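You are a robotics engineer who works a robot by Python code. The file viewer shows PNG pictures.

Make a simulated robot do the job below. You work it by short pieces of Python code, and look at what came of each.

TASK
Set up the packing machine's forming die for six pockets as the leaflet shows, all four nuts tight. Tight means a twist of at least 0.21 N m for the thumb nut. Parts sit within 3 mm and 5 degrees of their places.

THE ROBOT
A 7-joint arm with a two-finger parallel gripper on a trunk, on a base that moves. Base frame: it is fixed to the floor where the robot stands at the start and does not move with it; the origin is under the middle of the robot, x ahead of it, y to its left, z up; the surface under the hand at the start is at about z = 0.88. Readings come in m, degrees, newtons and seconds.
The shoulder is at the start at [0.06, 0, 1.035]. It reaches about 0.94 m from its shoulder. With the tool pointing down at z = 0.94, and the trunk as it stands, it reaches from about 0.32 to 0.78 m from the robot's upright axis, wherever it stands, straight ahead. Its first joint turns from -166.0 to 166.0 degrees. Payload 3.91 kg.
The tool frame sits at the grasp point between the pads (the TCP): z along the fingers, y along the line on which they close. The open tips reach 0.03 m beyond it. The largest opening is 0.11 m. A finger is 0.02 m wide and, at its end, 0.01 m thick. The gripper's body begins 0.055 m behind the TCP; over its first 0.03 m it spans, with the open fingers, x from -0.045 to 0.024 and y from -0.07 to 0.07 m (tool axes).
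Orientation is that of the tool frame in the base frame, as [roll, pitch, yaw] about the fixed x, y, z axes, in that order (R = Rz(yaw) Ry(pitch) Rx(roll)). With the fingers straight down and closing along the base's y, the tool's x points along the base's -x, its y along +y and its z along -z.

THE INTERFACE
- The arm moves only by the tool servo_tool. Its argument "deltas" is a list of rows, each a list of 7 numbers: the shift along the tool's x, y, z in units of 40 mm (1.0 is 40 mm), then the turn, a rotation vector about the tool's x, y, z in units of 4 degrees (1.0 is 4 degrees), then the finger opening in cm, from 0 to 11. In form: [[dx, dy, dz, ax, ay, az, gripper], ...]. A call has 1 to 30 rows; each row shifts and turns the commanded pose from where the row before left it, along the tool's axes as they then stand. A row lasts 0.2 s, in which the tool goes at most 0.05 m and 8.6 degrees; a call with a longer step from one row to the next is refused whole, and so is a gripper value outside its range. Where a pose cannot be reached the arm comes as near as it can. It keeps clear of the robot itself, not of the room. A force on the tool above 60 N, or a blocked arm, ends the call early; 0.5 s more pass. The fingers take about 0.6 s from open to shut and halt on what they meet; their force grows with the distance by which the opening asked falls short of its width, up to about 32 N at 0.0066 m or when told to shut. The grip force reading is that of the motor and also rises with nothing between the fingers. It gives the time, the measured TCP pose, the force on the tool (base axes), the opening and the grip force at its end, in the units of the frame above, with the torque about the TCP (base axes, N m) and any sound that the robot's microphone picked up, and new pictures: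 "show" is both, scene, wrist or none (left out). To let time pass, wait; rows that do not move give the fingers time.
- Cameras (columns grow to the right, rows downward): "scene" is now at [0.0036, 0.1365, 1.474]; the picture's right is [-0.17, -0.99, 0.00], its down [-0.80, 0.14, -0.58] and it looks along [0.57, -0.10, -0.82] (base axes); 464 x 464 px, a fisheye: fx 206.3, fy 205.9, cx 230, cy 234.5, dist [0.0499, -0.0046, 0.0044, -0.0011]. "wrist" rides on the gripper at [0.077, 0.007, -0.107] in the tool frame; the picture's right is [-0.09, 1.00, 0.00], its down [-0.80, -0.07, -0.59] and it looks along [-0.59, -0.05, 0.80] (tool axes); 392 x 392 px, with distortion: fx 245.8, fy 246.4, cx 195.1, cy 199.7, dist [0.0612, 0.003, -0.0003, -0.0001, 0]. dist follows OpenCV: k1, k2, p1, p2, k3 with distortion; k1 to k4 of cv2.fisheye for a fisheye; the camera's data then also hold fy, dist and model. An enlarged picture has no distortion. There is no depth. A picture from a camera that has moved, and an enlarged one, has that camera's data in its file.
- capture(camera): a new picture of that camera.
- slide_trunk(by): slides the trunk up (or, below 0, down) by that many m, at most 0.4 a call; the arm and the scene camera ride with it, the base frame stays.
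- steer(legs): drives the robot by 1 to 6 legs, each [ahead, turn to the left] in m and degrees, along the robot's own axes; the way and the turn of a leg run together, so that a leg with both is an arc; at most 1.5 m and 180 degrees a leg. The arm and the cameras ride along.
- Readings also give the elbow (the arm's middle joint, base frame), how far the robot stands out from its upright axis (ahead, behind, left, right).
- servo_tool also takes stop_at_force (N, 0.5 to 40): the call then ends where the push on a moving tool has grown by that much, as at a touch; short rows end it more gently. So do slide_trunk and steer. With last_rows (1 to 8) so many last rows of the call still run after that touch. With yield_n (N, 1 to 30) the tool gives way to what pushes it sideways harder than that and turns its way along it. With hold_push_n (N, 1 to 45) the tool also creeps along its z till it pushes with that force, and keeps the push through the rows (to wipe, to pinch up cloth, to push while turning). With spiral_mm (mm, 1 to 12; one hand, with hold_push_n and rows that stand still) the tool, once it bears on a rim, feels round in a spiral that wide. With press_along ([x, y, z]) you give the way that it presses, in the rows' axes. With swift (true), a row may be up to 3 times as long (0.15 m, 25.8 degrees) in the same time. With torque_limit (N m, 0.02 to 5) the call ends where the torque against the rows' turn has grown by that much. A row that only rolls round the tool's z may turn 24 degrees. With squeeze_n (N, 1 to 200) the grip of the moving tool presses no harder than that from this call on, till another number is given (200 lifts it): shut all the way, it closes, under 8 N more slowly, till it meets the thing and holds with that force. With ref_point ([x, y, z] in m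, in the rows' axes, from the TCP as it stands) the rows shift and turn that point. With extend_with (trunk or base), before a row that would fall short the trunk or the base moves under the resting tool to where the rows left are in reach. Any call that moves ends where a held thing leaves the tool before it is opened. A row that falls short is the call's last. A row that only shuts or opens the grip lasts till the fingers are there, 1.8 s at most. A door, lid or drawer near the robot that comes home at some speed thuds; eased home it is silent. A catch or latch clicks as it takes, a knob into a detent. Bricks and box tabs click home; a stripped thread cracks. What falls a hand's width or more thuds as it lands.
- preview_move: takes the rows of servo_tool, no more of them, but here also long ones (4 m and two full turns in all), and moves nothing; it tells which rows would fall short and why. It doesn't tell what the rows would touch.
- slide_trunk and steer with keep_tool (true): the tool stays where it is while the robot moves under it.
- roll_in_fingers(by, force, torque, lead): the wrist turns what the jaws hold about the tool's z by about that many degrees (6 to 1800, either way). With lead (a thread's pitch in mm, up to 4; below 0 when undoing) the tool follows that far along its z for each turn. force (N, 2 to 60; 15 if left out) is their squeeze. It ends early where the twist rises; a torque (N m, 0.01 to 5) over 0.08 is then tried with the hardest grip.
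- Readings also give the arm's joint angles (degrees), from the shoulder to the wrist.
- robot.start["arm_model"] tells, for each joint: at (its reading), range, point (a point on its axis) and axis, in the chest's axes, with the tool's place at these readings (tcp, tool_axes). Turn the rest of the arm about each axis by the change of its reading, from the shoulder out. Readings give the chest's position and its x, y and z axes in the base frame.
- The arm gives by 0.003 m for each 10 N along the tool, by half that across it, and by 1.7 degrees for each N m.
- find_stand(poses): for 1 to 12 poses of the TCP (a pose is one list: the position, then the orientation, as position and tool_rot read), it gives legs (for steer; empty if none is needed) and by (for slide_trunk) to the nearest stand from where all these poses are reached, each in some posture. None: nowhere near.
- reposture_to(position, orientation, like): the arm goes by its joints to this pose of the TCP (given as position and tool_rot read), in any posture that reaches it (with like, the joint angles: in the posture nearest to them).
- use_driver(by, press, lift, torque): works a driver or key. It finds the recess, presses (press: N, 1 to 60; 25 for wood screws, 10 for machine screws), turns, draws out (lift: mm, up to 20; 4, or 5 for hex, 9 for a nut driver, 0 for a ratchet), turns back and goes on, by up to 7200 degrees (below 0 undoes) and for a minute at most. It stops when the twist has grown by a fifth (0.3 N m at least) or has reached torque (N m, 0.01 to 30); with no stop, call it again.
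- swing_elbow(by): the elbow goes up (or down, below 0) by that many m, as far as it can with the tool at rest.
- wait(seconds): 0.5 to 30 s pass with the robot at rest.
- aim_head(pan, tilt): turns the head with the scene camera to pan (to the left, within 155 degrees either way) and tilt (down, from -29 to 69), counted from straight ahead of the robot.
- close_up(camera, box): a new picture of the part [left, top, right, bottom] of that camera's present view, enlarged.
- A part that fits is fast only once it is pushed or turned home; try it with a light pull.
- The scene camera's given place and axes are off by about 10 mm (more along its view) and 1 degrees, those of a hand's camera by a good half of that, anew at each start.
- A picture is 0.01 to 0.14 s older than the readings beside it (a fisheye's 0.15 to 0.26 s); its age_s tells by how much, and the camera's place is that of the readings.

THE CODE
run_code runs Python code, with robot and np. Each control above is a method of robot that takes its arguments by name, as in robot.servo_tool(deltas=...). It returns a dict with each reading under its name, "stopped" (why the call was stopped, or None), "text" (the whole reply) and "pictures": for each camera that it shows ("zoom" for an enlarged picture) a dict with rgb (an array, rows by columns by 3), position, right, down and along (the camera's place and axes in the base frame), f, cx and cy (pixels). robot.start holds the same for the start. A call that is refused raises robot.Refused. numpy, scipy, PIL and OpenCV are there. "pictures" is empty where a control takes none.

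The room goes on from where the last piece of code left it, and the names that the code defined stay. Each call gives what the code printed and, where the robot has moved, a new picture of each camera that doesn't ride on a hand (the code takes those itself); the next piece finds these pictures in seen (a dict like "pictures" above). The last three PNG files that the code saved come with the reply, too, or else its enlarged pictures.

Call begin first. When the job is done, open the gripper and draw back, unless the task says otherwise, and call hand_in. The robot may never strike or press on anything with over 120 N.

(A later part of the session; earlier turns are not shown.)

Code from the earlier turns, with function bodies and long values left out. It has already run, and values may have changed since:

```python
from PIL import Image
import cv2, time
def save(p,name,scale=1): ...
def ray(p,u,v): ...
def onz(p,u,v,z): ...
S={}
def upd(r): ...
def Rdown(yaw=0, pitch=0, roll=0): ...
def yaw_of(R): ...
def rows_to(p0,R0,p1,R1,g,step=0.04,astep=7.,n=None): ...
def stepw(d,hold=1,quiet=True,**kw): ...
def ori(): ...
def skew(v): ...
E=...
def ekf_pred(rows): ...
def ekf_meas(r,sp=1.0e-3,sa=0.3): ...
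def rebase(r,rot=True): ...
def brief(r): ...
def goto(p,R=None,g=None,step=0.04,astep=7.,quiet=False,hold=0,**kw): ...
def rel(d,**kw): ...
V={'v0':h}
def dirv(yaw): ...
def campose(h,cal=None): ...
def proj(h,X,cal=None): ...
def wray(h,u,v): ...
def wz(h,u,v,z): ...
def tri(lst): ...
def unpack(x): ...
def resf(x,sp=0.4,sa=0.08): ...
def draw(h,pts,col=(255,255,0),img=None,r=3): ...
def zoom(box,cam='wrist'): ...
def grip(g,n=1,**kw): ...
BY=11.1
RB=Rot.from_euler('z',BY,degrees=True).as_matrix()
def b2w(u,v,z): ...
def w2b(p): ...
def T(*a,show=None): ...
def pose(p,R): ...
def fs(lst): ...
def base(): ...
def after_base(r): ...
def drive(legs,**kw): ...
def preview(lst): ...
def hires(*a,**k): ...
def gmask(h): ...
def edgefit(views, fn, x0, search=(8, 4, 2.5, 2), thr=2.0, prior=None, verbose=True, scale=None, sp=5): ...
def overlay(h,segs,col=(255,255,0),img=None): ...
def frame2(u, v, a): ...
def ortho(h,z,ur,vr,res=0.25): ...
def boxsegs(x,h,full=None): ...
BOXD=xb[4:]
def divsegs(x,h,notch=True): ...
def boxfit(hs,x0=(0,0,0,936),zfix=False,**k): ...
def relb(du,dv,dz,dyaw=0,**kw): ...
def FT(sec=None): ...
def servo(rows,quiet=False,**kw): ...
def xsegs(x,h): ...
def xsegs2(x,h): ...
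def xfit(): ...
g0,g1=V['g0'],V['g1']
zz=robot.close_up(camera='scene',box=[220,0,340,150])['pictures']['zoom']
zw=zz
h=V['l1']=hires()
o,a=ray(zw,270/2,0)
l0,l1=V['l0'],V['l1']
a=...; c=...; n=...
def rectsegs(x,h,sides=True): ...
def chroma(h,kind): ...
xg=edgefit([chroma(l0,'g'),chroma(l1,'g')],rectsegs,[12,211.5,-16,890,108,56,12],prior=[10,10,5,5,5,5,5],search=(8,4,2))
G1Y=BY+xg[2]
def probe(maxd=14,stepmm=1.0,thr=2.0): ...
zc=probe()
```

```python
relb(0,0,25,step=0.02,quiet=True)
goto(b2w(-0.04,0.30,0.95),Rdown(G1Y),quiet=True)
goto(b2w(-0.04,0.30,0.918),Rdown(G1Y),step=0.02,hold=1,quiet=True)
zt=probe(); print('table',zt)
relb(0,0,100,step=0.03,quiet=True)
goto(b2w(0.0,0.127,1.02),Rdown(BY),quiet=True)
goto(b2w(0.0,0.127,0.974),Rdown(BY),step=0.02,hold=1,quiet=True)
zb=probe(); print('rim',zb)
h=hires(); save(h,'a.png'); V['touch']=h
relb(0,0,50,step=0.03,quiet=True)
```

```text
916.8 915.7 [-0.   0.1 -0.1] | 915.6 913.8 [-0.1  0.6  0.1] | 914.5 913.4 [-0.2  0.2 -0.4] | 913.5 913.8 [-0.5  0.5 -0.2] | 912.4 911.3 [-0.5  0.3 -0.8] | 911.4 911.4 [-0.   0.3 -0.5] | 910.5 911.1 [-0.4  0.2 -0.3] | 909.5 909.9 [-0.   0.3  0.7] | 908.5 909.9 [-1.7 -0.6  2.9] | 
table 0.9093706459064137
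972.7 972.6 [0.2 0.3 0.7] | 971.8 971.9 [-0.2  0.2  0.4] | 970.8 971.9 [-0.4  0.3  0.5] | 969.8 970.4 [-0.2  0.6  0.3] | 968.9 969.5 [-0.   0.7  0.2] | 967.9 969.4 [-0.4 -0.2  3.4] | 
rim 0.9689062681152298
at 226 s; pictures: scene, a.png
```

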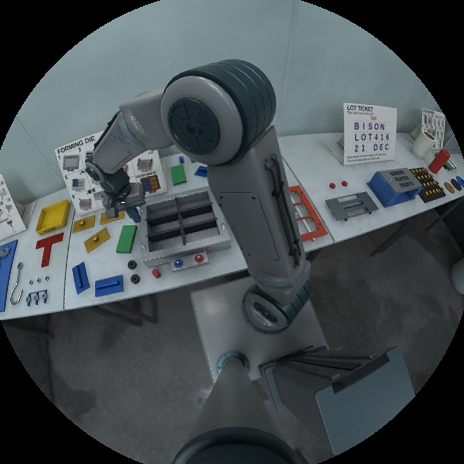

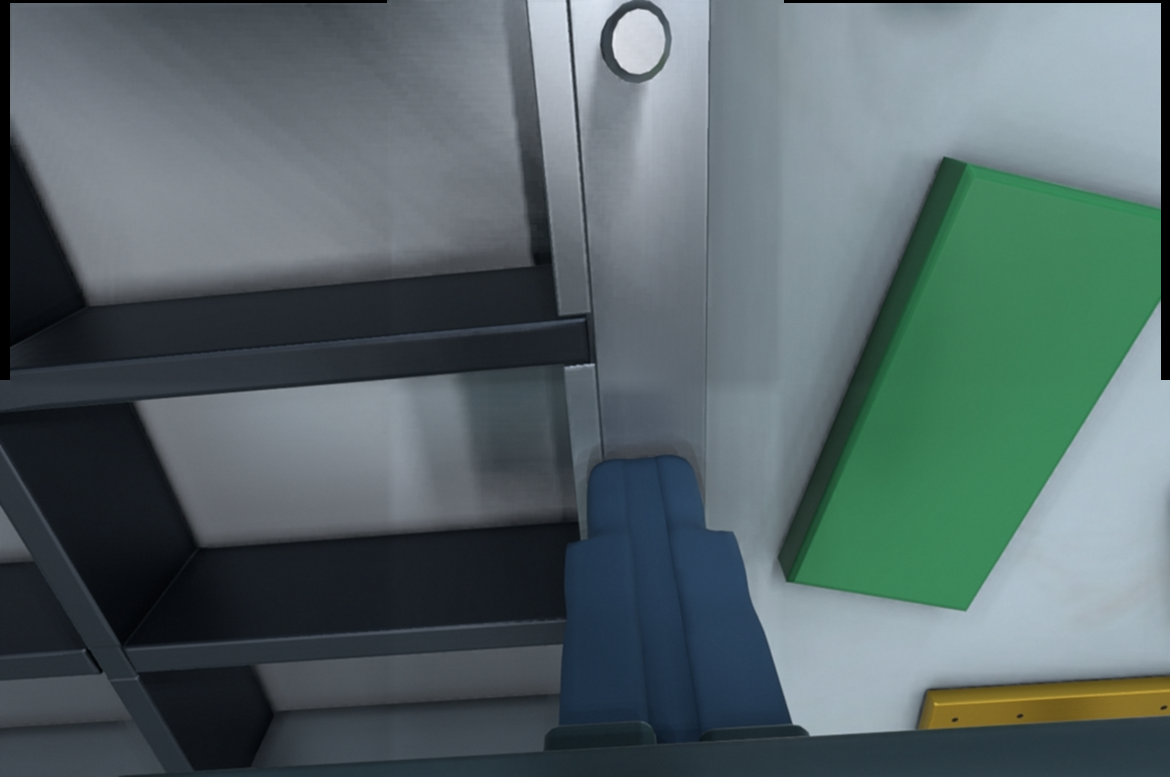

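```python
ZT=876.5; TIP=33.0
def gfit(h,x0,z=ZT+16,search=(14,8,4,2),pr=(10,10,8,0.01,0.01,0.01,0.01),L=108,W=56,t=16,kind='g'):
    return edgefit([chroma(h,kind)],rectsegs,[x0[0],x0[1],x0[2],z,L,W,t],prior=pr,search=search)
goto(b2w(0.012,0.2115,1.02),Rdown(BY-16),g=7.2,quiet=True)
goto(b2w(0.012,0.2115,0.975),Rdown(BY-16),hold=2,step=0.02)
h=hires(); x=gfit(h,[12,211.5,-16]); x2=gfit(h,x,pr=(10,10,8,0.01,3,3,0.01))
Image.fromarray(overlay(h,rectsegs(x,h))).save('a.png')
```

```text
t 227.7 E [0.3943 0.2961 0.9751] yaw -4.9 tilt [0. 0.] res [-1.6 -1.3  1.1 -0.1  0.1  0.1] F [-0.4, -0.2, 0.2] T [-0.01, 0.02, -0.03] open 0.0717 ff 0.0  
   >> mean force: [0.06, -0.1, -0.31]
fit [ 13.49 211.27 -15.99 892.5  108.    55.96  16.  ] n 210 mad 0.13
fit [ 12.43 211.58 -15.99 892.5  105.79  55.88  16.  ] n 246 mad 0.07
at 228 s; pictures: scene, a.png
```

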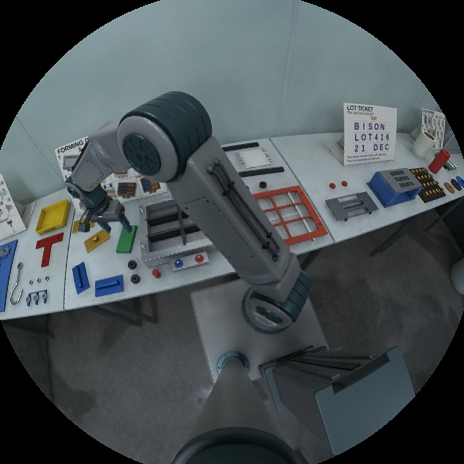

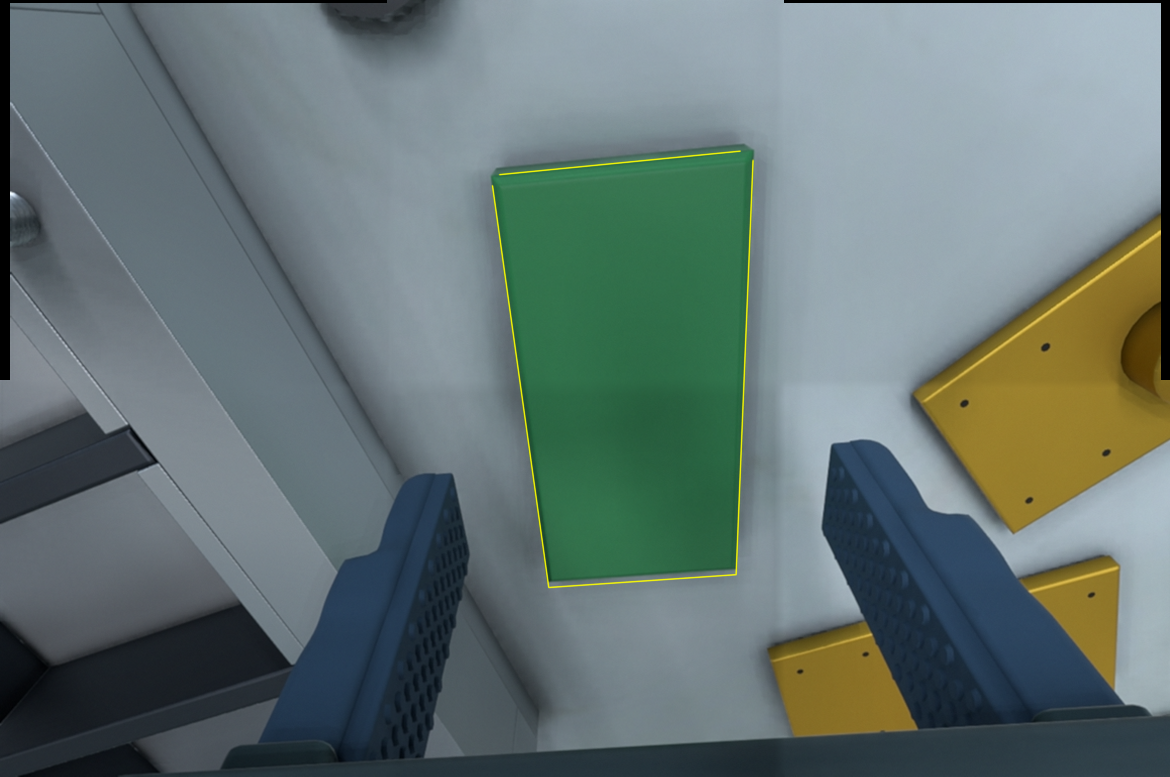

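```python
c=np.sqrt(chroma(h,'g')['rgb']*255).astype(np.uint8)
A=np.hstack([h['rgb'][120:230,470:780],c[120:230,470:780]]); Bb=np.hstack([h['rgb'][530:620,470:780],c[530:620,470:780]])
Image.fromarray(np.vstack([A,Bb])).resize((1240,400),Image.LANCZOS).save('a.png')
print(c[140:185,620,0]); print(h['rgb'][140:185,620].T)
print([(w2b(wz(h,*uv,z))*1e3).round(1) for uv,z in [((620,157),ZT/1e3),((620,170),ZT/1e3+0.016),((640,575),ZT/1e3+0.016)]])
```

```text
[ 46  45  44  43  43  43  43  43  43  43  42  42  42  44  48  59  75  88  89  89  90  95 112 142 159 159 153 153 152 150 151 152 152 150 139 132 133 136 138
 141 145 146 145 147 149]
[[118 117 115 115 113 113 111 111 110 109 108 106 104 103 102  90  75  70  74  77  79  79  67  50  44  48  53  53  54  57  58  58  55  54  60  65  64  62  60
   59  56  56  57  55  55]
 [134 132 129 128 125 125 123 123 121 120 118 117 115 114 115 109 102 104 110 115 118 121 115 107 109 116 121 122 123 127 130 129 124 121 123 126 123 121 120
  119 118 118 118 117 118]
 [141 139 137 136 133 132 130 130 128 126 125 125 123 120 118 107  94  91  96 101 103 103  91  76  74  78  83  84  85  88  90  88  85  84  88  92  89  86  85
   83  82  81  81  80  80]]
[array([-39.3, 226.9, 876.5]), array([-38.9, 226.1, 892.5]), array([ 63.3, 196.7, 892.5])]
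at 228 s; pictures: a.png
```

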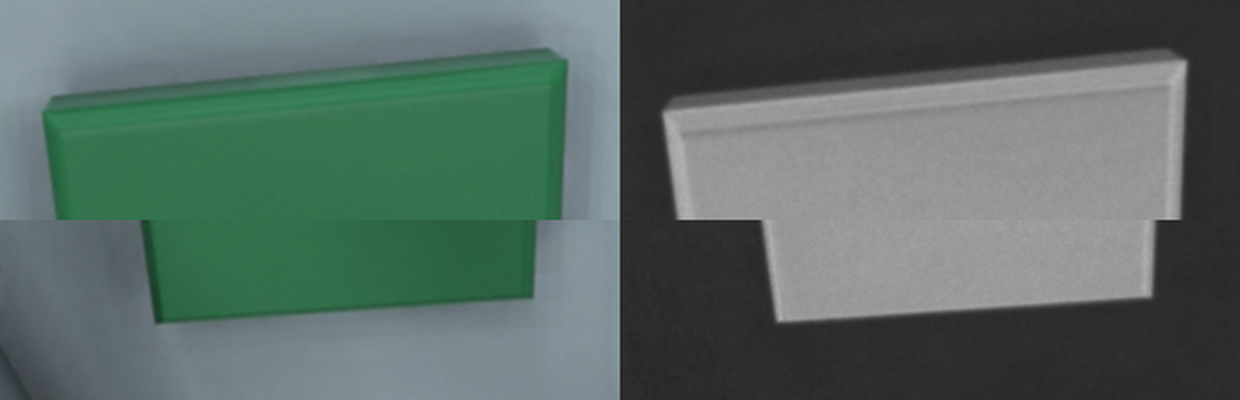

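```python
_chroma=chroma
def chroma(h,kind,top=95):
    h2=_chroma(h,kind); h2['rgb']=np.minimum(h2['rgb'],top*top/255); return h2
def gfit(h,x0,z=ZT+14.3,search=(14,8,4,2),pr=(10,10,8,0.01,0.01,0.01,0.01),L=108,W=56,t=12.6,kind='g',top=95):
    return edgefit([chroma(h,kind,top)],rectsegs,[x0[0],x0[1],x0[2],z,L,W,t],prior=pr,search=search)
x=gfit(h,[12,211.5,-16]); x2=gfit(h,x,pr=(10,10,8,0.01,3,3,0.01))
def gpick(x,zg=0.918,g=6.6):
    ty=RB.T@E['R'][:,1]
    goto(b2w(x[0]*1e-3,x[1]*1e-3,0.94)+E['R'][:,1]*0.0005,Rdown(BY+x[2]),g=g,step=0.02,quiet=True)
    r=relb(0,0,(zg-E['p'][2])*1e3,step=0.01,stop_at_force=4)
    if r['stopped']: return False
    grip(0,1,quiet=True); grip(0,2)
    return True
gpick(x)
relb(0,0,15,step=0.005); relb(0,0,40,step=0.02,hold=2)
h=hires(); save(h,'a.png')
tb=w2b(E['p'])*1e3; xh=gfit(h,[tb[0],tb[1],yaw_of(E['R'])-BY],z=tb[2]-918+ZT+14.3); print(tb)
```

```text
fit [ 12.14 211.71 -15.98 890.81 108.17  56.78  12.6 ] n 251 mad 0.20
fit [ 12.45 211.62 -15.98 890.8  108.89  56.86  12.6 ] n 252 mad 0.06
t 229.9 E [0.3944 0.2971 0.9179] yaw -4.9 tilt [-0.  0.] res [-0.8  1.4 -0.6 -0.1  0.1  0.1] F [0.0, 1.0, -0.9] T [0.01, -0.01, -0.01] open 0.0659 ff 0.0  
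t 231.3 E [0.3944 0.2973 0.9179] yaw -4.9 tilt [-0.  0.] res [-0.2  1.6 -0.4 -0.   0.1  0.1] F [0.9, -0.2, 0.6] T [0.01, 0.04, 0.05] open 0.0562 ff 31.7  
   >> mean force: [0.42, -0.37, 0.64]
t 232.5 E [0.3944 0.2972 0.9329] yaw -4.9 tilt [-0.  0.] res [-0.4 -0.5  0.2 -0.   0.1  0.1] F [-0.7, -0.7, -0.9] T [-0.01, -0.03, -0.02] open 0.0562 ff 31.8  
t 233.5 E [0.3944 0.2972 0.9731] yaw -4.9 tilt [-0.  0.] res [ 0.4  0.2  2.3 -0.1  0.1  0.1] F [0.5, -0.3, -1.2] T [0.0, -0.01, -0.01] open 0.0562 ff 32.4  
   >> mean force: [-0.11, 0.32, -0.9]
fit [ 12.28 211.94 -15.99 947.14 108.    56.2   12.6 ] n 248 mad 0.13
[ 12.1516 212.5284 973.1279]
at 234 s; pictures: scene, a.png
```

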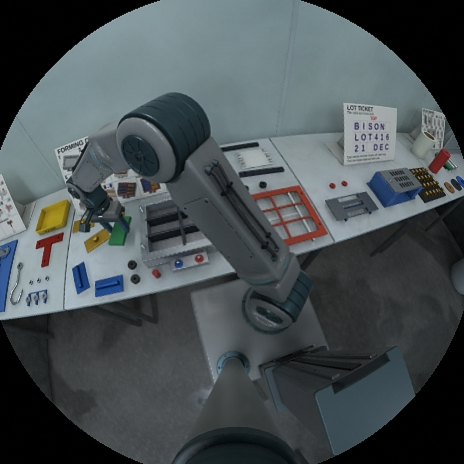

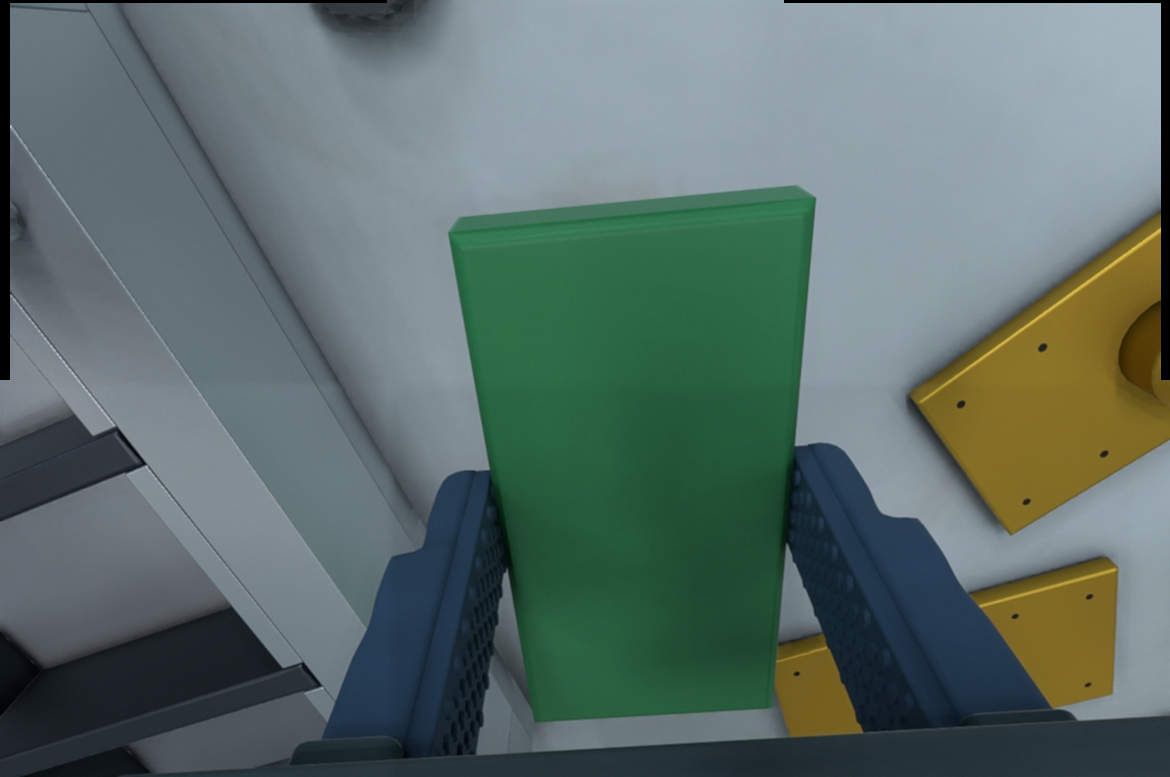

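```python
_edgefit=edgefit; _gmask=gmask
def gmask(h):
    m=_gmask(h)
    if 'mask' in h: m=np.maximum(m,h['mask'])
    return m
def edgefit(views,fn,x0,prior=None,verbose=True,**k):
    x0=np.array(x0,float); pr=np.array(prior if prior is not None else [1e3]*len(x0),float); fr=pr>0.011
    def full(y): x=x0.copy(); x[fr]=y; return x
    y=_edgefit(views,lambda y,h:fn(full(y),h),x0[fr],prior=pr[fr],verbose=verbose,**k); return full(y)
def withmask(h,kind,dil=9):
    c=np.sqrt(_chroma(h,kind)['rgb'][...,0]*255)>85
    h2=dict(h); h2['mask']=cv2.dilate(c.astype(np.uint8),np.ones((dil,dil),np.uint8)); return h2
def box2(x,h):
    u,v,a,z=x[:4]; U,Vv,sc,sw,sd=BOXD[:5]; f=frame2(u,v,a); L=[]
    for s_ in(-1,1):
        for a0,a1 in[(-Vv,-sw/2),(sw/2,Vv)]: L.append((f(s_*U,a0,z),f(s_*U,a1,z)))
        for a0,a1 in[(-U,-sc-sw/2),(-sc+sw/2,sc-sw/2),(sc+sw/2,U)]: L.append((f(a0,s_*Vv,z),f(a1,s_*Vv,z)))
        L.append((f(s_*(U+sd),-sw/2,z),f(s_*(U+sd),sw/2,z)))
        for c in(-sc,sc): L.append((f(c-sw/2,s_*(Vv+sd),z),f(c+sw/2,s_*(Vv+sd),z)))
        for e in(-1,1):
            L.append((f(s_*U,e*sw/2,z),f(s_*(U+sd),e*sw/2,z)))
            for c in(-sc,sc): L.append((f(c+e*sw/2,s_*Vv,z),f(c+e*sw/2,s_*(Vv+sd),z)))
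    o=w2b(campose(h)[0])*1e3
    for c in(-sc,sc):   # far top edges of the dividers, which stand against the floor
        e=1 if c>o[0] else -1
        for a0,a1 in[(-Vv,-5),(5,Vv)]: L.append((f(c+e*3.9,a0,z-1),f(c+e*3.9,a1,z-1)))
    e=1 if 0>o[1] else -1
    for a0,a1 in[(-U,-38),(-28,28),(38,U)]: L.append((f(a0,e*3.9,z-1),f(a1,e*3.9,z-1)))
    return L
def boxfit2(hs,x0=(0,0,0,935.7),**k): return edgefit(hs,box2,x0,prior=[10,10,3,5],**k)
def carry(p,R,zs=1.04):
    q=E['p'].copy()
    if q[2]<zs-0.002: q[2]=zs; goto(q,quiet=True,step=0.03)
    q=np.array(p,float); q[2]=max(zs,p[2]); goto(q,R,quiet=True,step=0.03,astep=6)
    return goto(p,R,step=0.02,hold=2)
def gmeasure(pu,pv,zg=918,name='a.png'):
    h=hires(); tb=w2b(E['p'])*1e3
    xh=gfit(h,[tb[0],tb[1],yaw_of(E['R'])-BY],z=tb[2]-zg+ZT+14.3,pr=(10,10,8,2,0.01,0.01,0.01),W=56.1,search=(8,4,2))
    xb_=boxfit2([withmask(h,'g')],search=(8,4,2))
    tgt=w2b(frame2(*xb_[:3])(pu,pv,0))*1e3; da=(xb_[2]-xh[2]+45)%90-45
    print('tcp',tb.round(1),'need',(tgt[:2]-xh[:2]).round(2),round(da,2))
    Image.fromarray(overlay(h,rectsegs(xh,h)+box2(xb_,h))).save(name)
    return np.r_[tgt[:2]-xh[:2],da]
carry(b2w(0.066,0.059,0.985),Rdown(BY-90))
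nd=gmeasure(66,59)
```

```text
t 238.8 E [0.4768 0.1571 0.9851] yaw -78.9 tilt [-0. -0.] res [-0.4  1.1  0.4  0.  -0.2  0.2] F [-0.2, 0.8, -2.0] T [-0.01, 0.01, 0.0] open 0.0562 ff 31.9  
   >> mean force: [-0.09, 0.01, -1.91]
fit [ 65.34  59.03 -90.05 959.83] n 233 mad 0.46
fit [ -1.08  -1.14  -0.02 936.76] n 408 mad 0.36
tcp [ 66.   59.2 985.1] need [-0.39 -1.2 ] 0.02
at 239 s; pictures: scene, a.png
```

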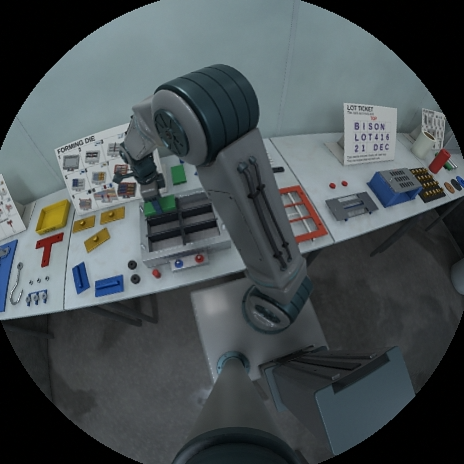

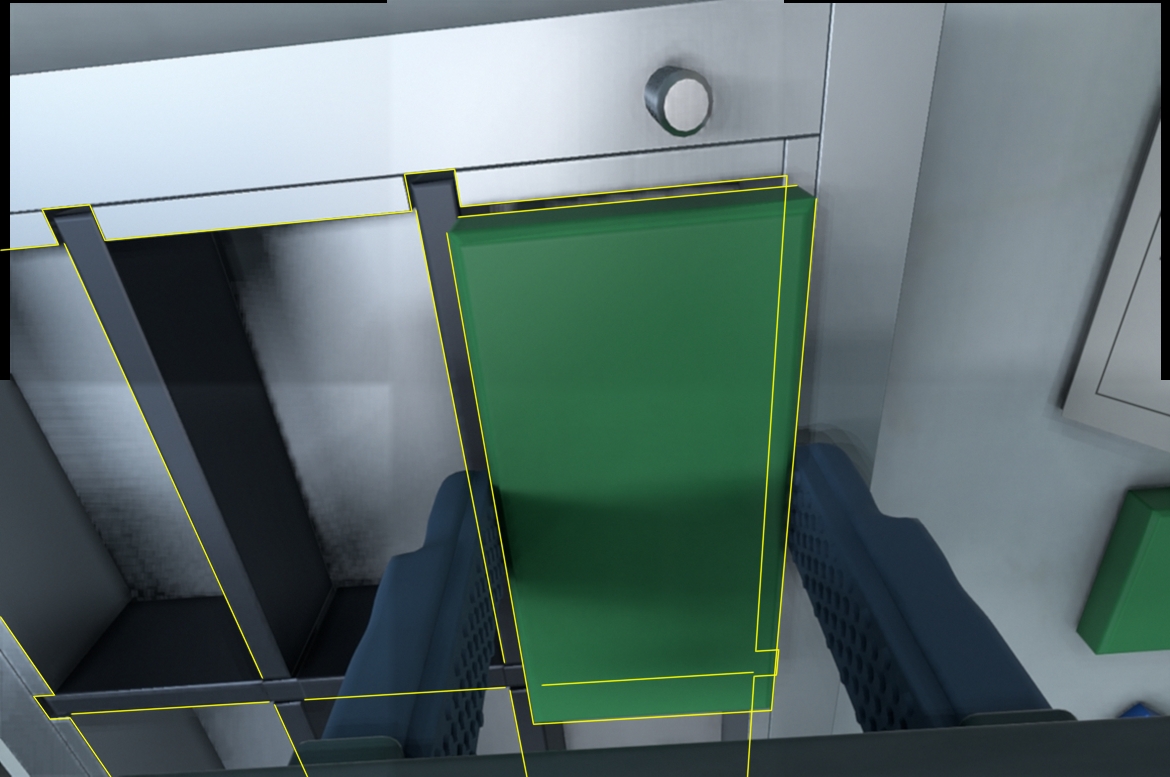

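```python
relb(-0.2,-1.0,-4,hold=1,step=0.004)
r=relb(0,0,970.3-E['p'][2]*1e3,step=0.001,stop_at_force=3); FT(0.6)
nd=gmeasure(66,59)
```

```text
t 239.6 E [0.4767 0.1561 0.9809] yaw -78.9 tilt [-0.  0.] res [-0.5  0.1 -1.5  0.  -0.1  0.2] F [0.4, -0.3, -1.4] T [-0.03, -0.03, -0.02] open 0.0562 ff 32.6  
t 242.0 E [0.4768 0.1562 0.9701] yaw -78.9 tilt [-0.  0.] res [ 0.4  1.1 -1.3  0.2 -0.  -0. ] F [-0.8, 0.5, -2.2] T [0.0, -0.02, -0.02] open 0.0562 ff 32.0  
   box-frame F [-0.1 -0.  -1.2] T [0.   0.   0.02] p [ 65.9  59.6 969.2]
fit [ 65.16  58.08 -90.03 945.43] n 188 mad 0.41
fit [ -0.44  -0.63  -0.01 936.98] n 337 mad 0.42
tcp [ 65.8  58.3 970.1] need [0.4  0.28] 0.03
at 243 s; pictures: scene, a.png
```

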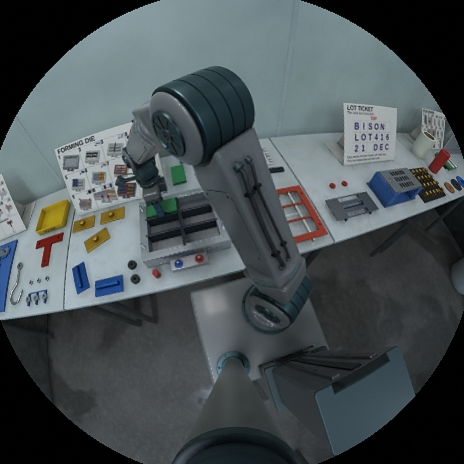

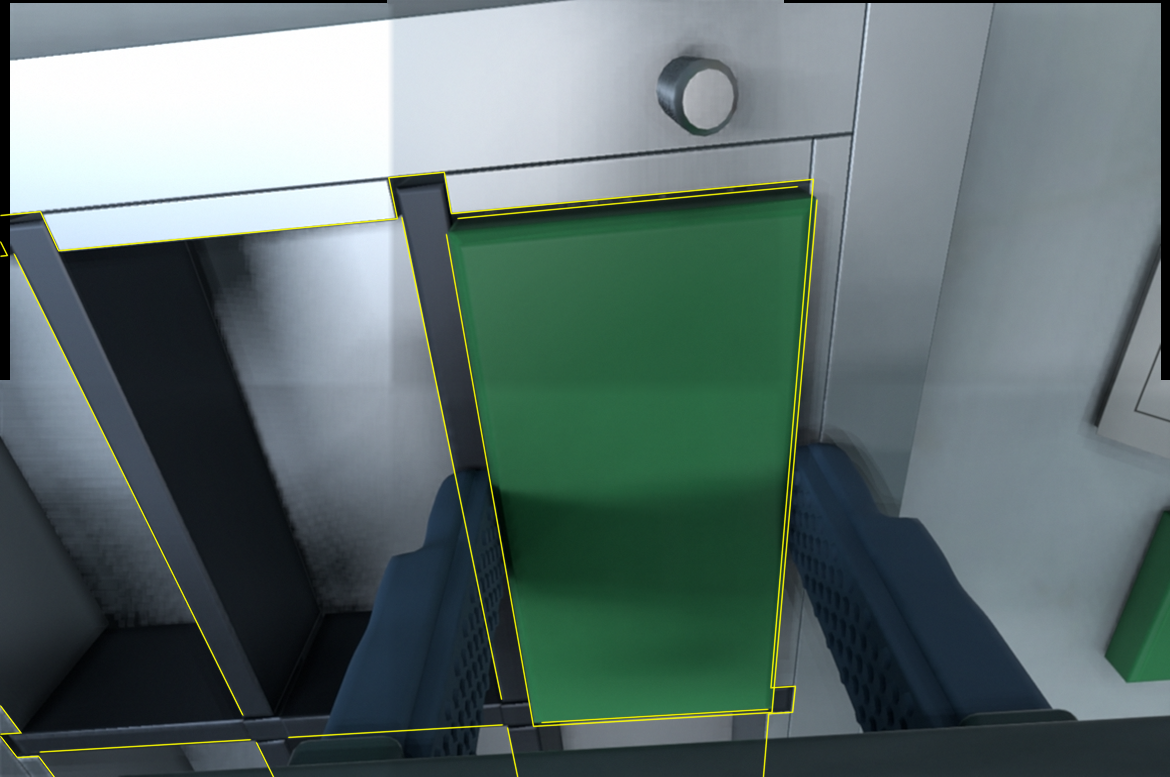

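```python
r=grip(6.6,3)
relb(0,0,30,step=0.02,hold=1)
h=hires(); 
xg_=gfit(h,[66,59,-90],z=894+14.3,pr=(10,10,8,10,0.01,0.01,0.01),t=0,search=(8,4,2))
Image.fromarray(overlay(h,rectsegs([66,59,-90,908.3,108,56,0],h))).save('a.png')
```

```text
t 243.5 E [0.4768 0.1564 0.9702] yaw -78.9 tilt [-0.  0.] res [ 0.1  1.4  0.3  0.2 -0.  -0. ] F [-1.1, -0.2, 0.0] T [0.0, 0.01, -0.01] open 0.0661 ff 0.0  
   >> mean force: [-0.27, -0.41, -0.24]
t 244.5 E [0.4768 0.1562 1.0001] yaw -78.9 tilt [-0.  0.] res [-0.2 -1.6 -0.5  0.2 -0.  -0. ] F [0.2, -0.2, 0.0] T [0.0, 0.03, 0.0] open 0.0661 ff 0.0  
fit [ 66.74  57.16 -90.11 903.5 ] n 148 mad 0.15
at 244 s; pictures: scene, a.png
```

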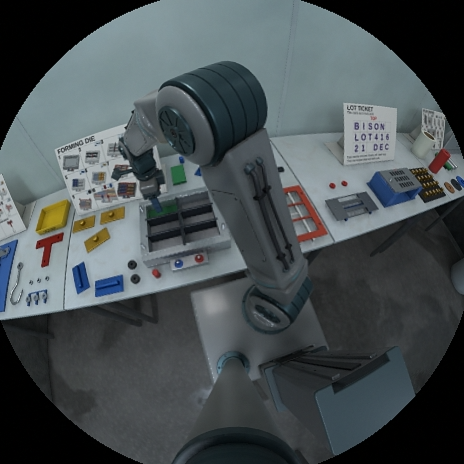

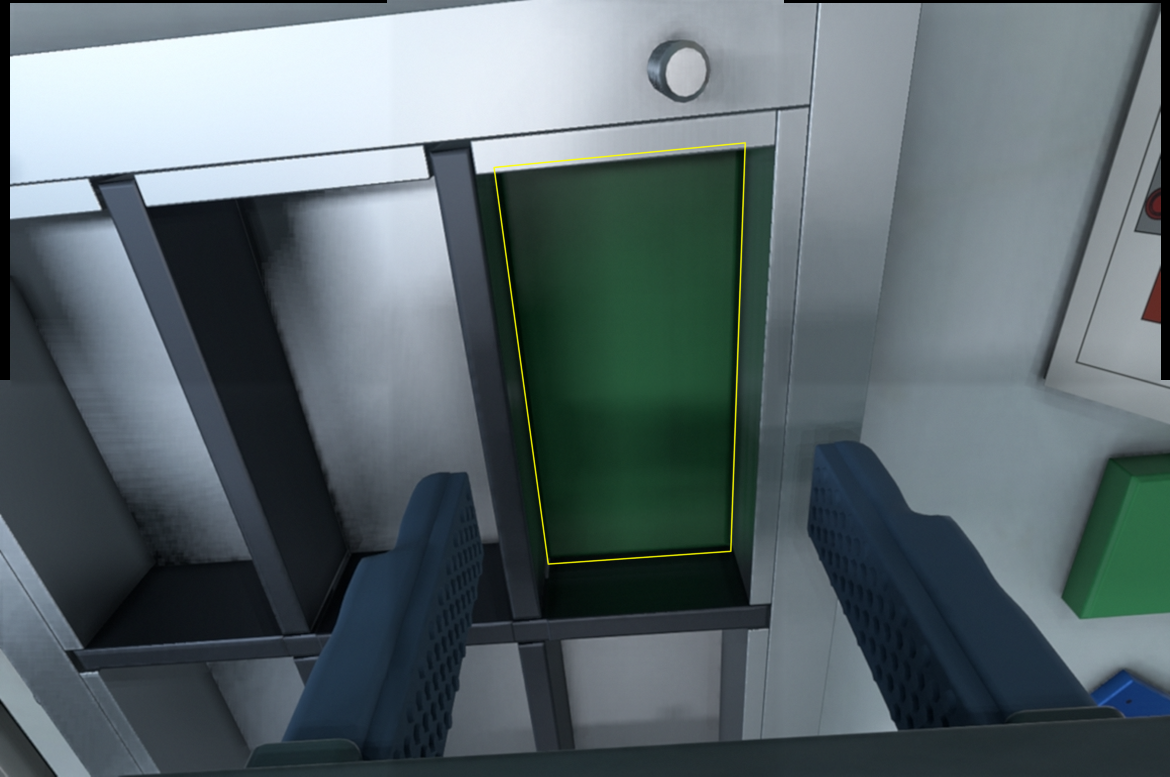

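```python
relb(0,0,50,quiet=True)
Ry=Rdown(BY-83.7)
preview([(b2w(0.1,-0.12,1.05),Ry),(b2w(0.32,-0.137,1.02),Ry),(b2w(0.372,-0.137,0.965),Ry),(b2w(0.372,-0.137,0.918),Ry)])
goto(b2w(0.1,-0.12,1.05),Ry,g=7.2,quiet=True); goto(b2w(0.32,-0.137,1.02),Ry,quiet=True); goto(b2w(0.355,-0.137,0.975),Ry,hold=2,step=0.02)
h=hires(); x=gfit(h,[371,-137,-83.7]); print(S['r']['joint angles'])
Image.fromarray(overlay(h,rectsegs(x,h))).save('a.png')
```

```text
every row is in reach
t 249.8 E [0.798  0.0204 0.9747] yaw -72.6 tilt [0. 0.] res [-1.   0.5 -1.3 -0.1  0.1  0.4] F [0.4, -0.2, -0.6] T [0.03, 0.02, 0.01] open 0.0723 ff 0.1  
   >> mean force: [0.65, -0.02, 0.08]
fit [ 373.74 -137.48  -83.59] n 132 mad 0.15
[-8.5, 57.7, -9.4, 43.3, 8.0, 79.5, 85.2]
at 250 s; pictures: scene, a.png
```

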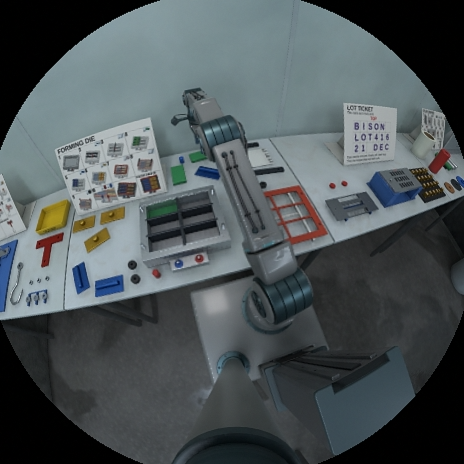

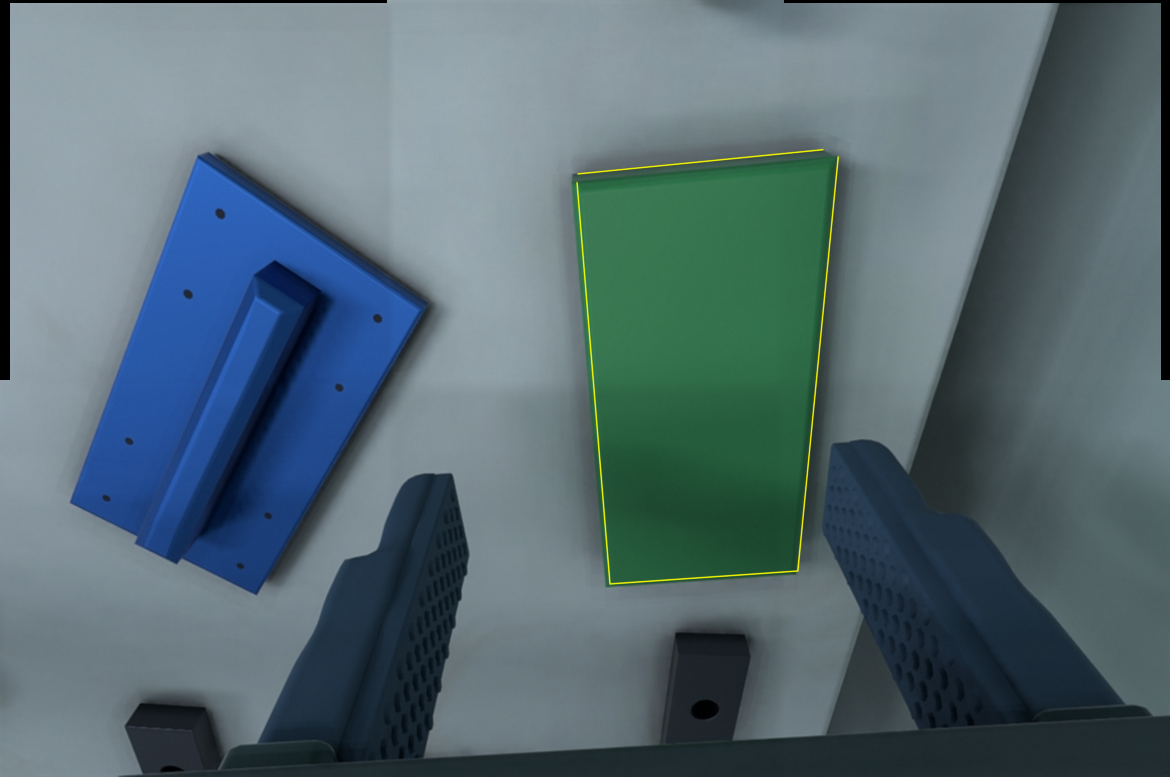

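```python
x=gfit(h,x,pr=(10,10,8,5,0.01,0.01,0.01),W=56.1,search=(8,4,2))
hh=chroma(l0,'g')
dz=float(np.clip(x[3]-892.3,-2,2)); print('dz',dz)
ZG=918+dz*0.7
gpick(x,zg=ZG*1e-3)
relb(0,0,15,step=0.005); relb(-20,0,30,step=0.02,quiet=True); relb(-60,0,60,quiet=True)
carry(b2w(0.0,0.059,0.985),Rdown(BY-90))
nd=gmeasure(0,59)
```

```text
fit [ 372.47 -137.11  -83.64  894.64] n 240 mad 0.26
dz 2.0
t 251.9 E [0.8158 0.024  0.9194] yaw -72.5 tilt [-0.  0.] res [-0.3  0.3  0.  -0.2  0.2  0.3] F [0.5, -1.1, 0.1] T [0.01, 0.0, -0.01] open 0.0663 ff 0.0  
t 253.3 E [0.8158 0.024  0.9194] yaw -72.5 tilt [-0.  0.] res [-0.3  0.4  0.3 -0.1  0.1  0.3] F [0.5, -1.3, -0.1] T [0.01, -0.02, 0.03] open 0.0558 ff 31.8  
   >> mean force: [-0.3, -0.3, 0.11]
t 254.4 E [0.8158 0.0241 0.9344] yaw -72.5 tilt [-0.  0.] res [ 0.2  0.5 -0.2 -0.2  0.2  0.3] F [0.6, 0.0, -1.0] T [0.02, -0.01, -0.02] open 0.0558 ff 31.6  
t 261.4 E [0.4118 0.1439 0.9851] yaw -78.9 tilt [ 0. -0.] res [-1.4 -1.7  0.6 -0.1 -0.   0.2] F [0.0, -0.6, -1.4] T [0.02, 0.0, -0.02] open 0.0558 ff 31.9  
   >> mean force: [0.02, 0.14, -1.54]
fit [ -0.95  57.64 -90.02 958.66] n 223 mad 0.47
fit [ -0.58   0.15  -0.26 935.37] n 314 mad 0.44
tcp [ -0.3  58.7 985.1] need [0.63 1.51] -0.24
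at 261 s; pictures: scene, a.png
```

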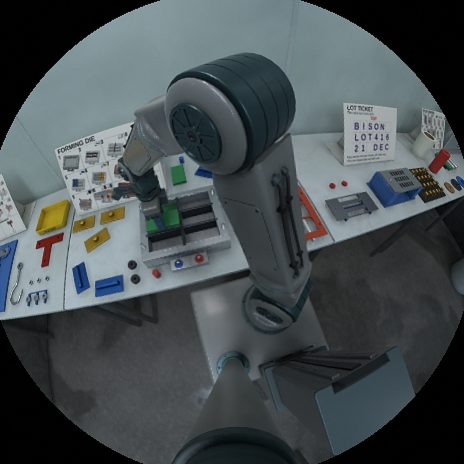

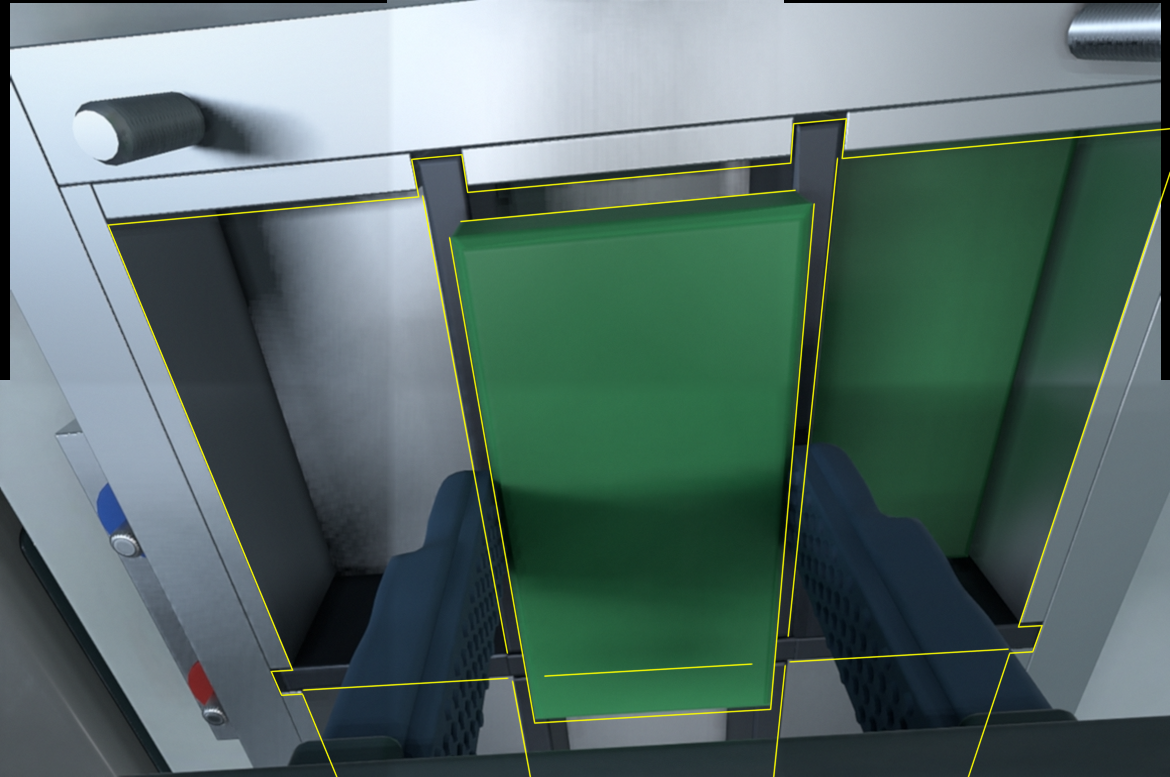

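```python
def box3(x,h):
    L=box2(x[:4],h); c=h['tp']; out=[]
    for P,Q in L:
        out.append(tuple(p+np.array([0,0,1.])*(np.radians(x[4])*((p-c)@RB[:,1])-np.radians(x[5])*((p-c)@RB[:,0])) for p in (P,Q)))
    return out
def boxfit2(hs,x0=(0,0,0,935.7,0,0),**k): return edgefit(hs,box3,x0,prior=[10,10,3,5,0.15,0.15],**k)
def gmeasure(pu,pv,zg=918,name='a.png'):
    h=hires(); tb=w2b(E['p'])*1e3
    xh=gfit(h,[tb[0],tb[1],yaw_of(E['R'])-BY],z=tb[2]-zg+ZT+14.3,pr=(10,10,8,2,0.01,0.01,0.01),W=56.1,search=(8,4,2))
    xb_=boxfit2([withmask(h,'g',5)],search=(8,4,3))
    tgt=w2b(frame2(*xb_[:3])(pu,pv,0))*1e3; da=(xb_[2]-xh[2]+45)%90-45
    print('tcp',tb.round(1),'need',(tgt[:2]-xh[:2]).round(2),round(da,2))
    Image.fromarray(overlay(h,rectsegs(xh,h)+box3(xb_,h))).save(name)
    return np.r_[tgt[:2]-xh[:2],da]
nd=gmeasure(0,59)
relb(nd[0]*0.8+0.2,nd[1]*0.8,-4,nd[2]*0.5,hold=1,step=0.004)
r=relb(0,0,970.3-E['p'][2]*1e3,step=0.001,stop_at_force=3); FT(0.6)
nd=gmeasure(0,59)
```

```text
fit [ -0.95  57.65 -90.01 958.65] n 224 mad 0.49
fit [ -0.19   0.2   -0.15 935.31  -0.05   0.36] n 363 mad 0.36
tcp [ -0.3  58.7 985.1] need [0.91 1.55] -0.14
t 262.2 E [0.4124 0.1452 0.9812] yaw -78.9 tilt [0. 0.] res [ 0.2 -0.4  0.5  0.  -0.   0.2] F [0.4, -0.2, -1.6] T [0.04, 0.0, 0.02] open 0.0558 ff 32.3  
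t 264.2 E [0.4124 0.1452 0.9762] yaw -78.9 tilt [0. 0.] res [-0.   0.2  0.9 -0.1 -0.   0.2] F [-0.7, -0.3, -2.2] T [-0.03, -0.03, -0.02] open 0.0558 ff 32.1 STOP: stopped in row 7: the force on the tool changed by as much as was aske
   box-frame F [ 0.  -0.1 -0.9] T [-0.02  0.01 -0.01] p [  0.6  60.1 976.3]
fit [ -0.01  58.82 -90.07 949.84] n 214 mad 0.36
fit [ -1.03  -0.46  -0.26 934.9   -0.     0.15] n 482 mad 0.51
tcp [  0.6  59.9 976.2] need [-0.75 -0.27] -0.19
at 265 s; pictures: scene, a.png
```

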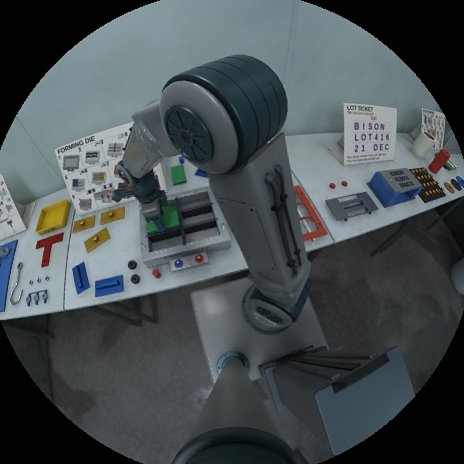

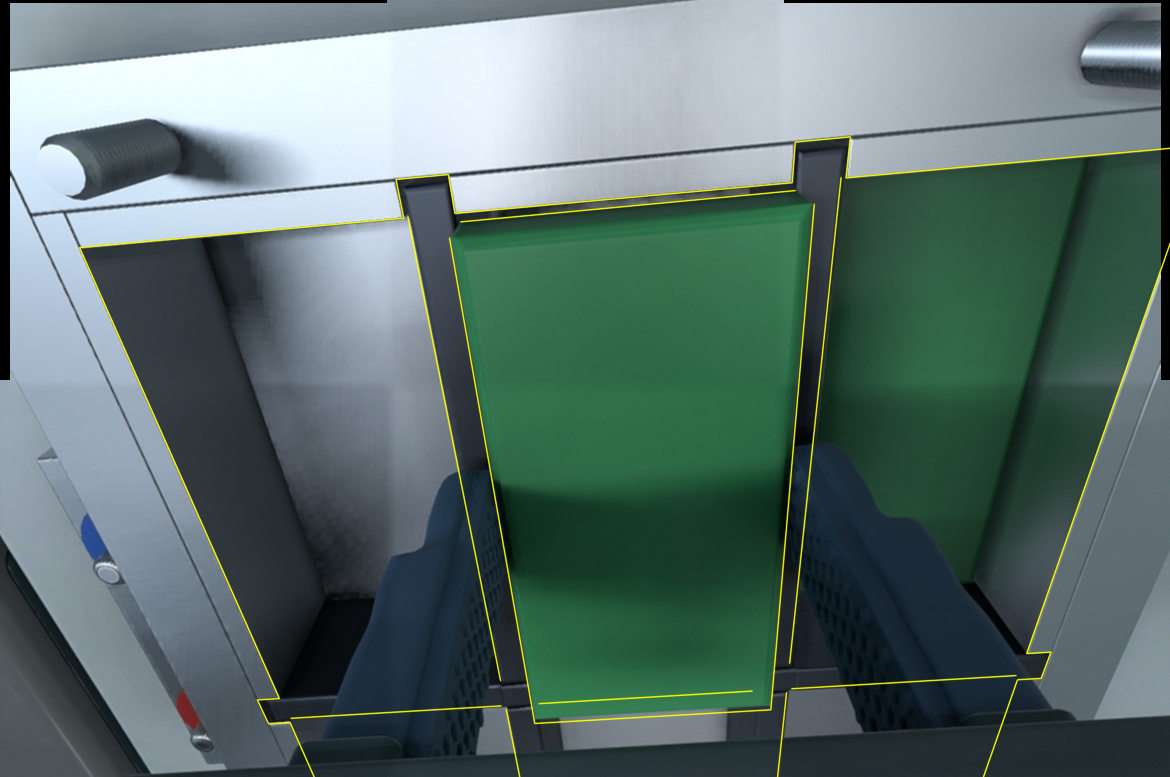

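```python
relb(-0.6,-0.2,0.5,-0.1,hold=1)
r=relb(0,0,970.3-E['p'][2]*1e3,step=0.001,stop_at_force=3); FT(0.6)
nd=gmeasure(0,59)
```

```text
t 265.4 E [0.412  0.1451 0.9772] yaw -79.1 tilt [ 0. -0.] res [ 1.   1.1  1.1 -0.1 -0.1 -0.2] F [-0.8, 0.5, -1.8] T [0.02, -0.01, 0.02] open 0.0558 ff 31.7  
t 267.0 E [0.412  0.1452 0.9705] yaw -79.1 tilt [0. 0.] res [-0.1  0.9  0.5 -0.1 -0.1 -0.1] F [-0.3, 0.9, -1.9] T [0.0, 0.0, -0.02] open 0.0558 ff 31.8  
   box-frame F [-0.3  0.5 -1.3] T [-0.02  0.02  0.02] p [  0.2  60.6 970.8]
fit [ -0.54  60.34 -90.13 944.69] n 181 mad 0.14
fit [ -1.    -0.81   0.08 935.65  -0.09   0.11] n 493 mad 0.41
tcp [  0.2  59.9 970.5] need [-0.55 -2.15] 0.2
at 268 s; pictures: scene, a.png
```

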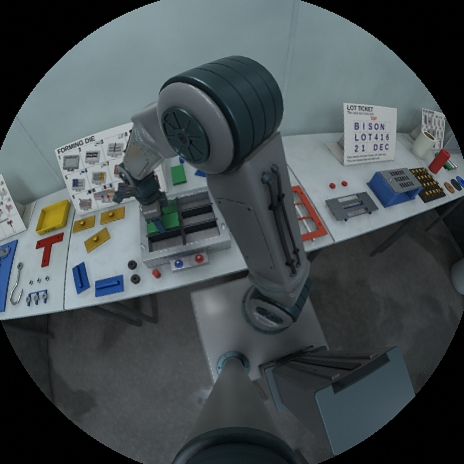

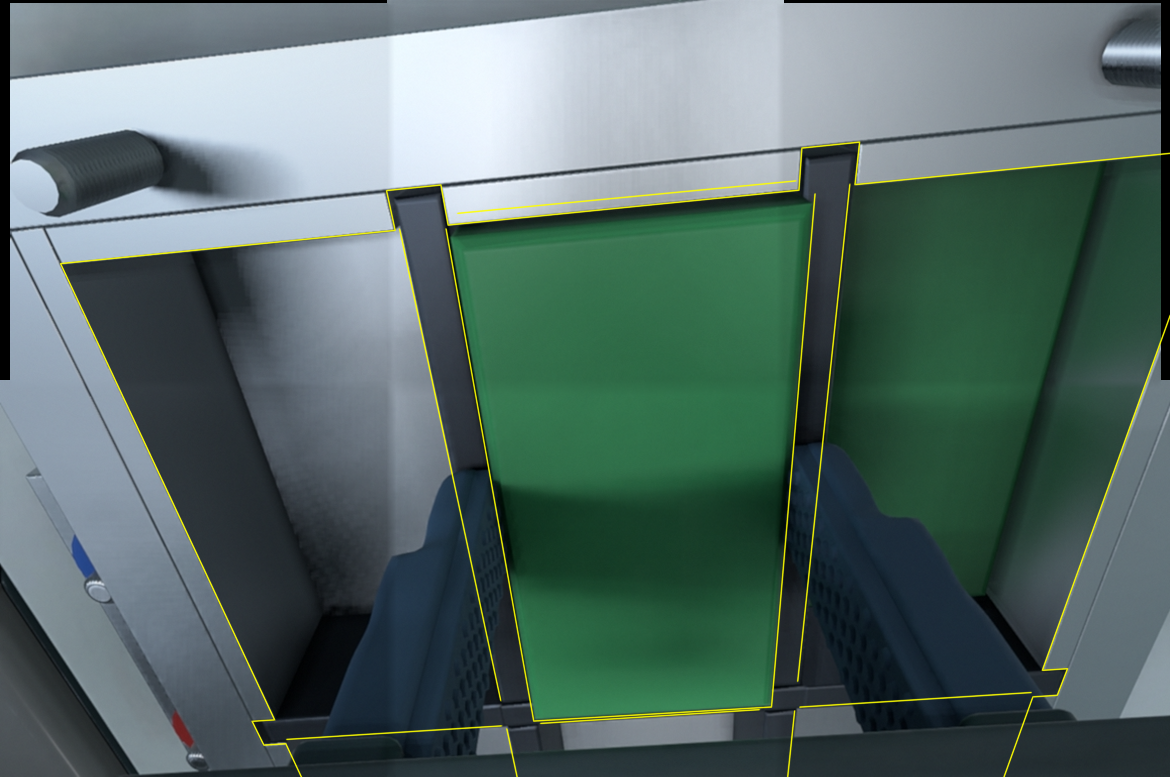

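```python
r=grip(6.6,3)
relb(0,0,30,step=0.02,hold=1,quiet=True)
h=hires(); Image.fromarray(overlay(h,rectsegs([0,59,-90,908.3,108,56,0],h))).save('a.png')
relb(0,0,50,quiet=True)
goto(b2w(0.08,-0.08,1.07),Rdown(BY+10),quiet=True); goto(b2w(0.15,-0.09,1.06),Rdown(BY+90),g=5.0,quiet=True)
goto(b2w(0.275,-0.05,0.99),Rdown(BY+90),hold=2,step=0.02); print(S['r']['joint angles'])
h=hires(); x=gfit(h,[275,-16,0],pr=(10,10,8,2,0.01,0.01,0.01)); Image.fromarray(overlay(h,rectsegs(x,h))).save('b.png')
r=robot.close_up(camera='scene',box=[140,100,240,200]); save(r['pictures']['zoom'],'c.png',2)
```

```text
t 268.6 E [0.412  0.1452 0.9705] yaw -79.1 tilt [0. 0.] res [-0.   0.9  0.2 -0.1 -0.1 -0.1] F [0.5, -0.7, 0.6] T [-0.01, -0.02, -0.06] open 0.0663 ff 0.0  
   >> mean force: [0.09, 0.07, -0.46]
t 278.9 E [0.7028 0.0901 0.9899] yaw 101.1 tilt [-0.  0.] res [-0.3 -0.8 -0.5 -0.2  0.4  0.1] F [0.4, 0.4, -0.5] T [-0.02, -0.01, 0.06] open 0.05 ff 0.1  
   >> mean force: [0.37, 0.26, -0.52]
[-9.9, 43.5, 6.9, 67.7, -5.2, 69.3, -73.4]
fit [275.37 -19.33   0.6  894.33] n 141 mad 0.24
at 279 s; pictures: scene, a.png, b.png, c.png
```

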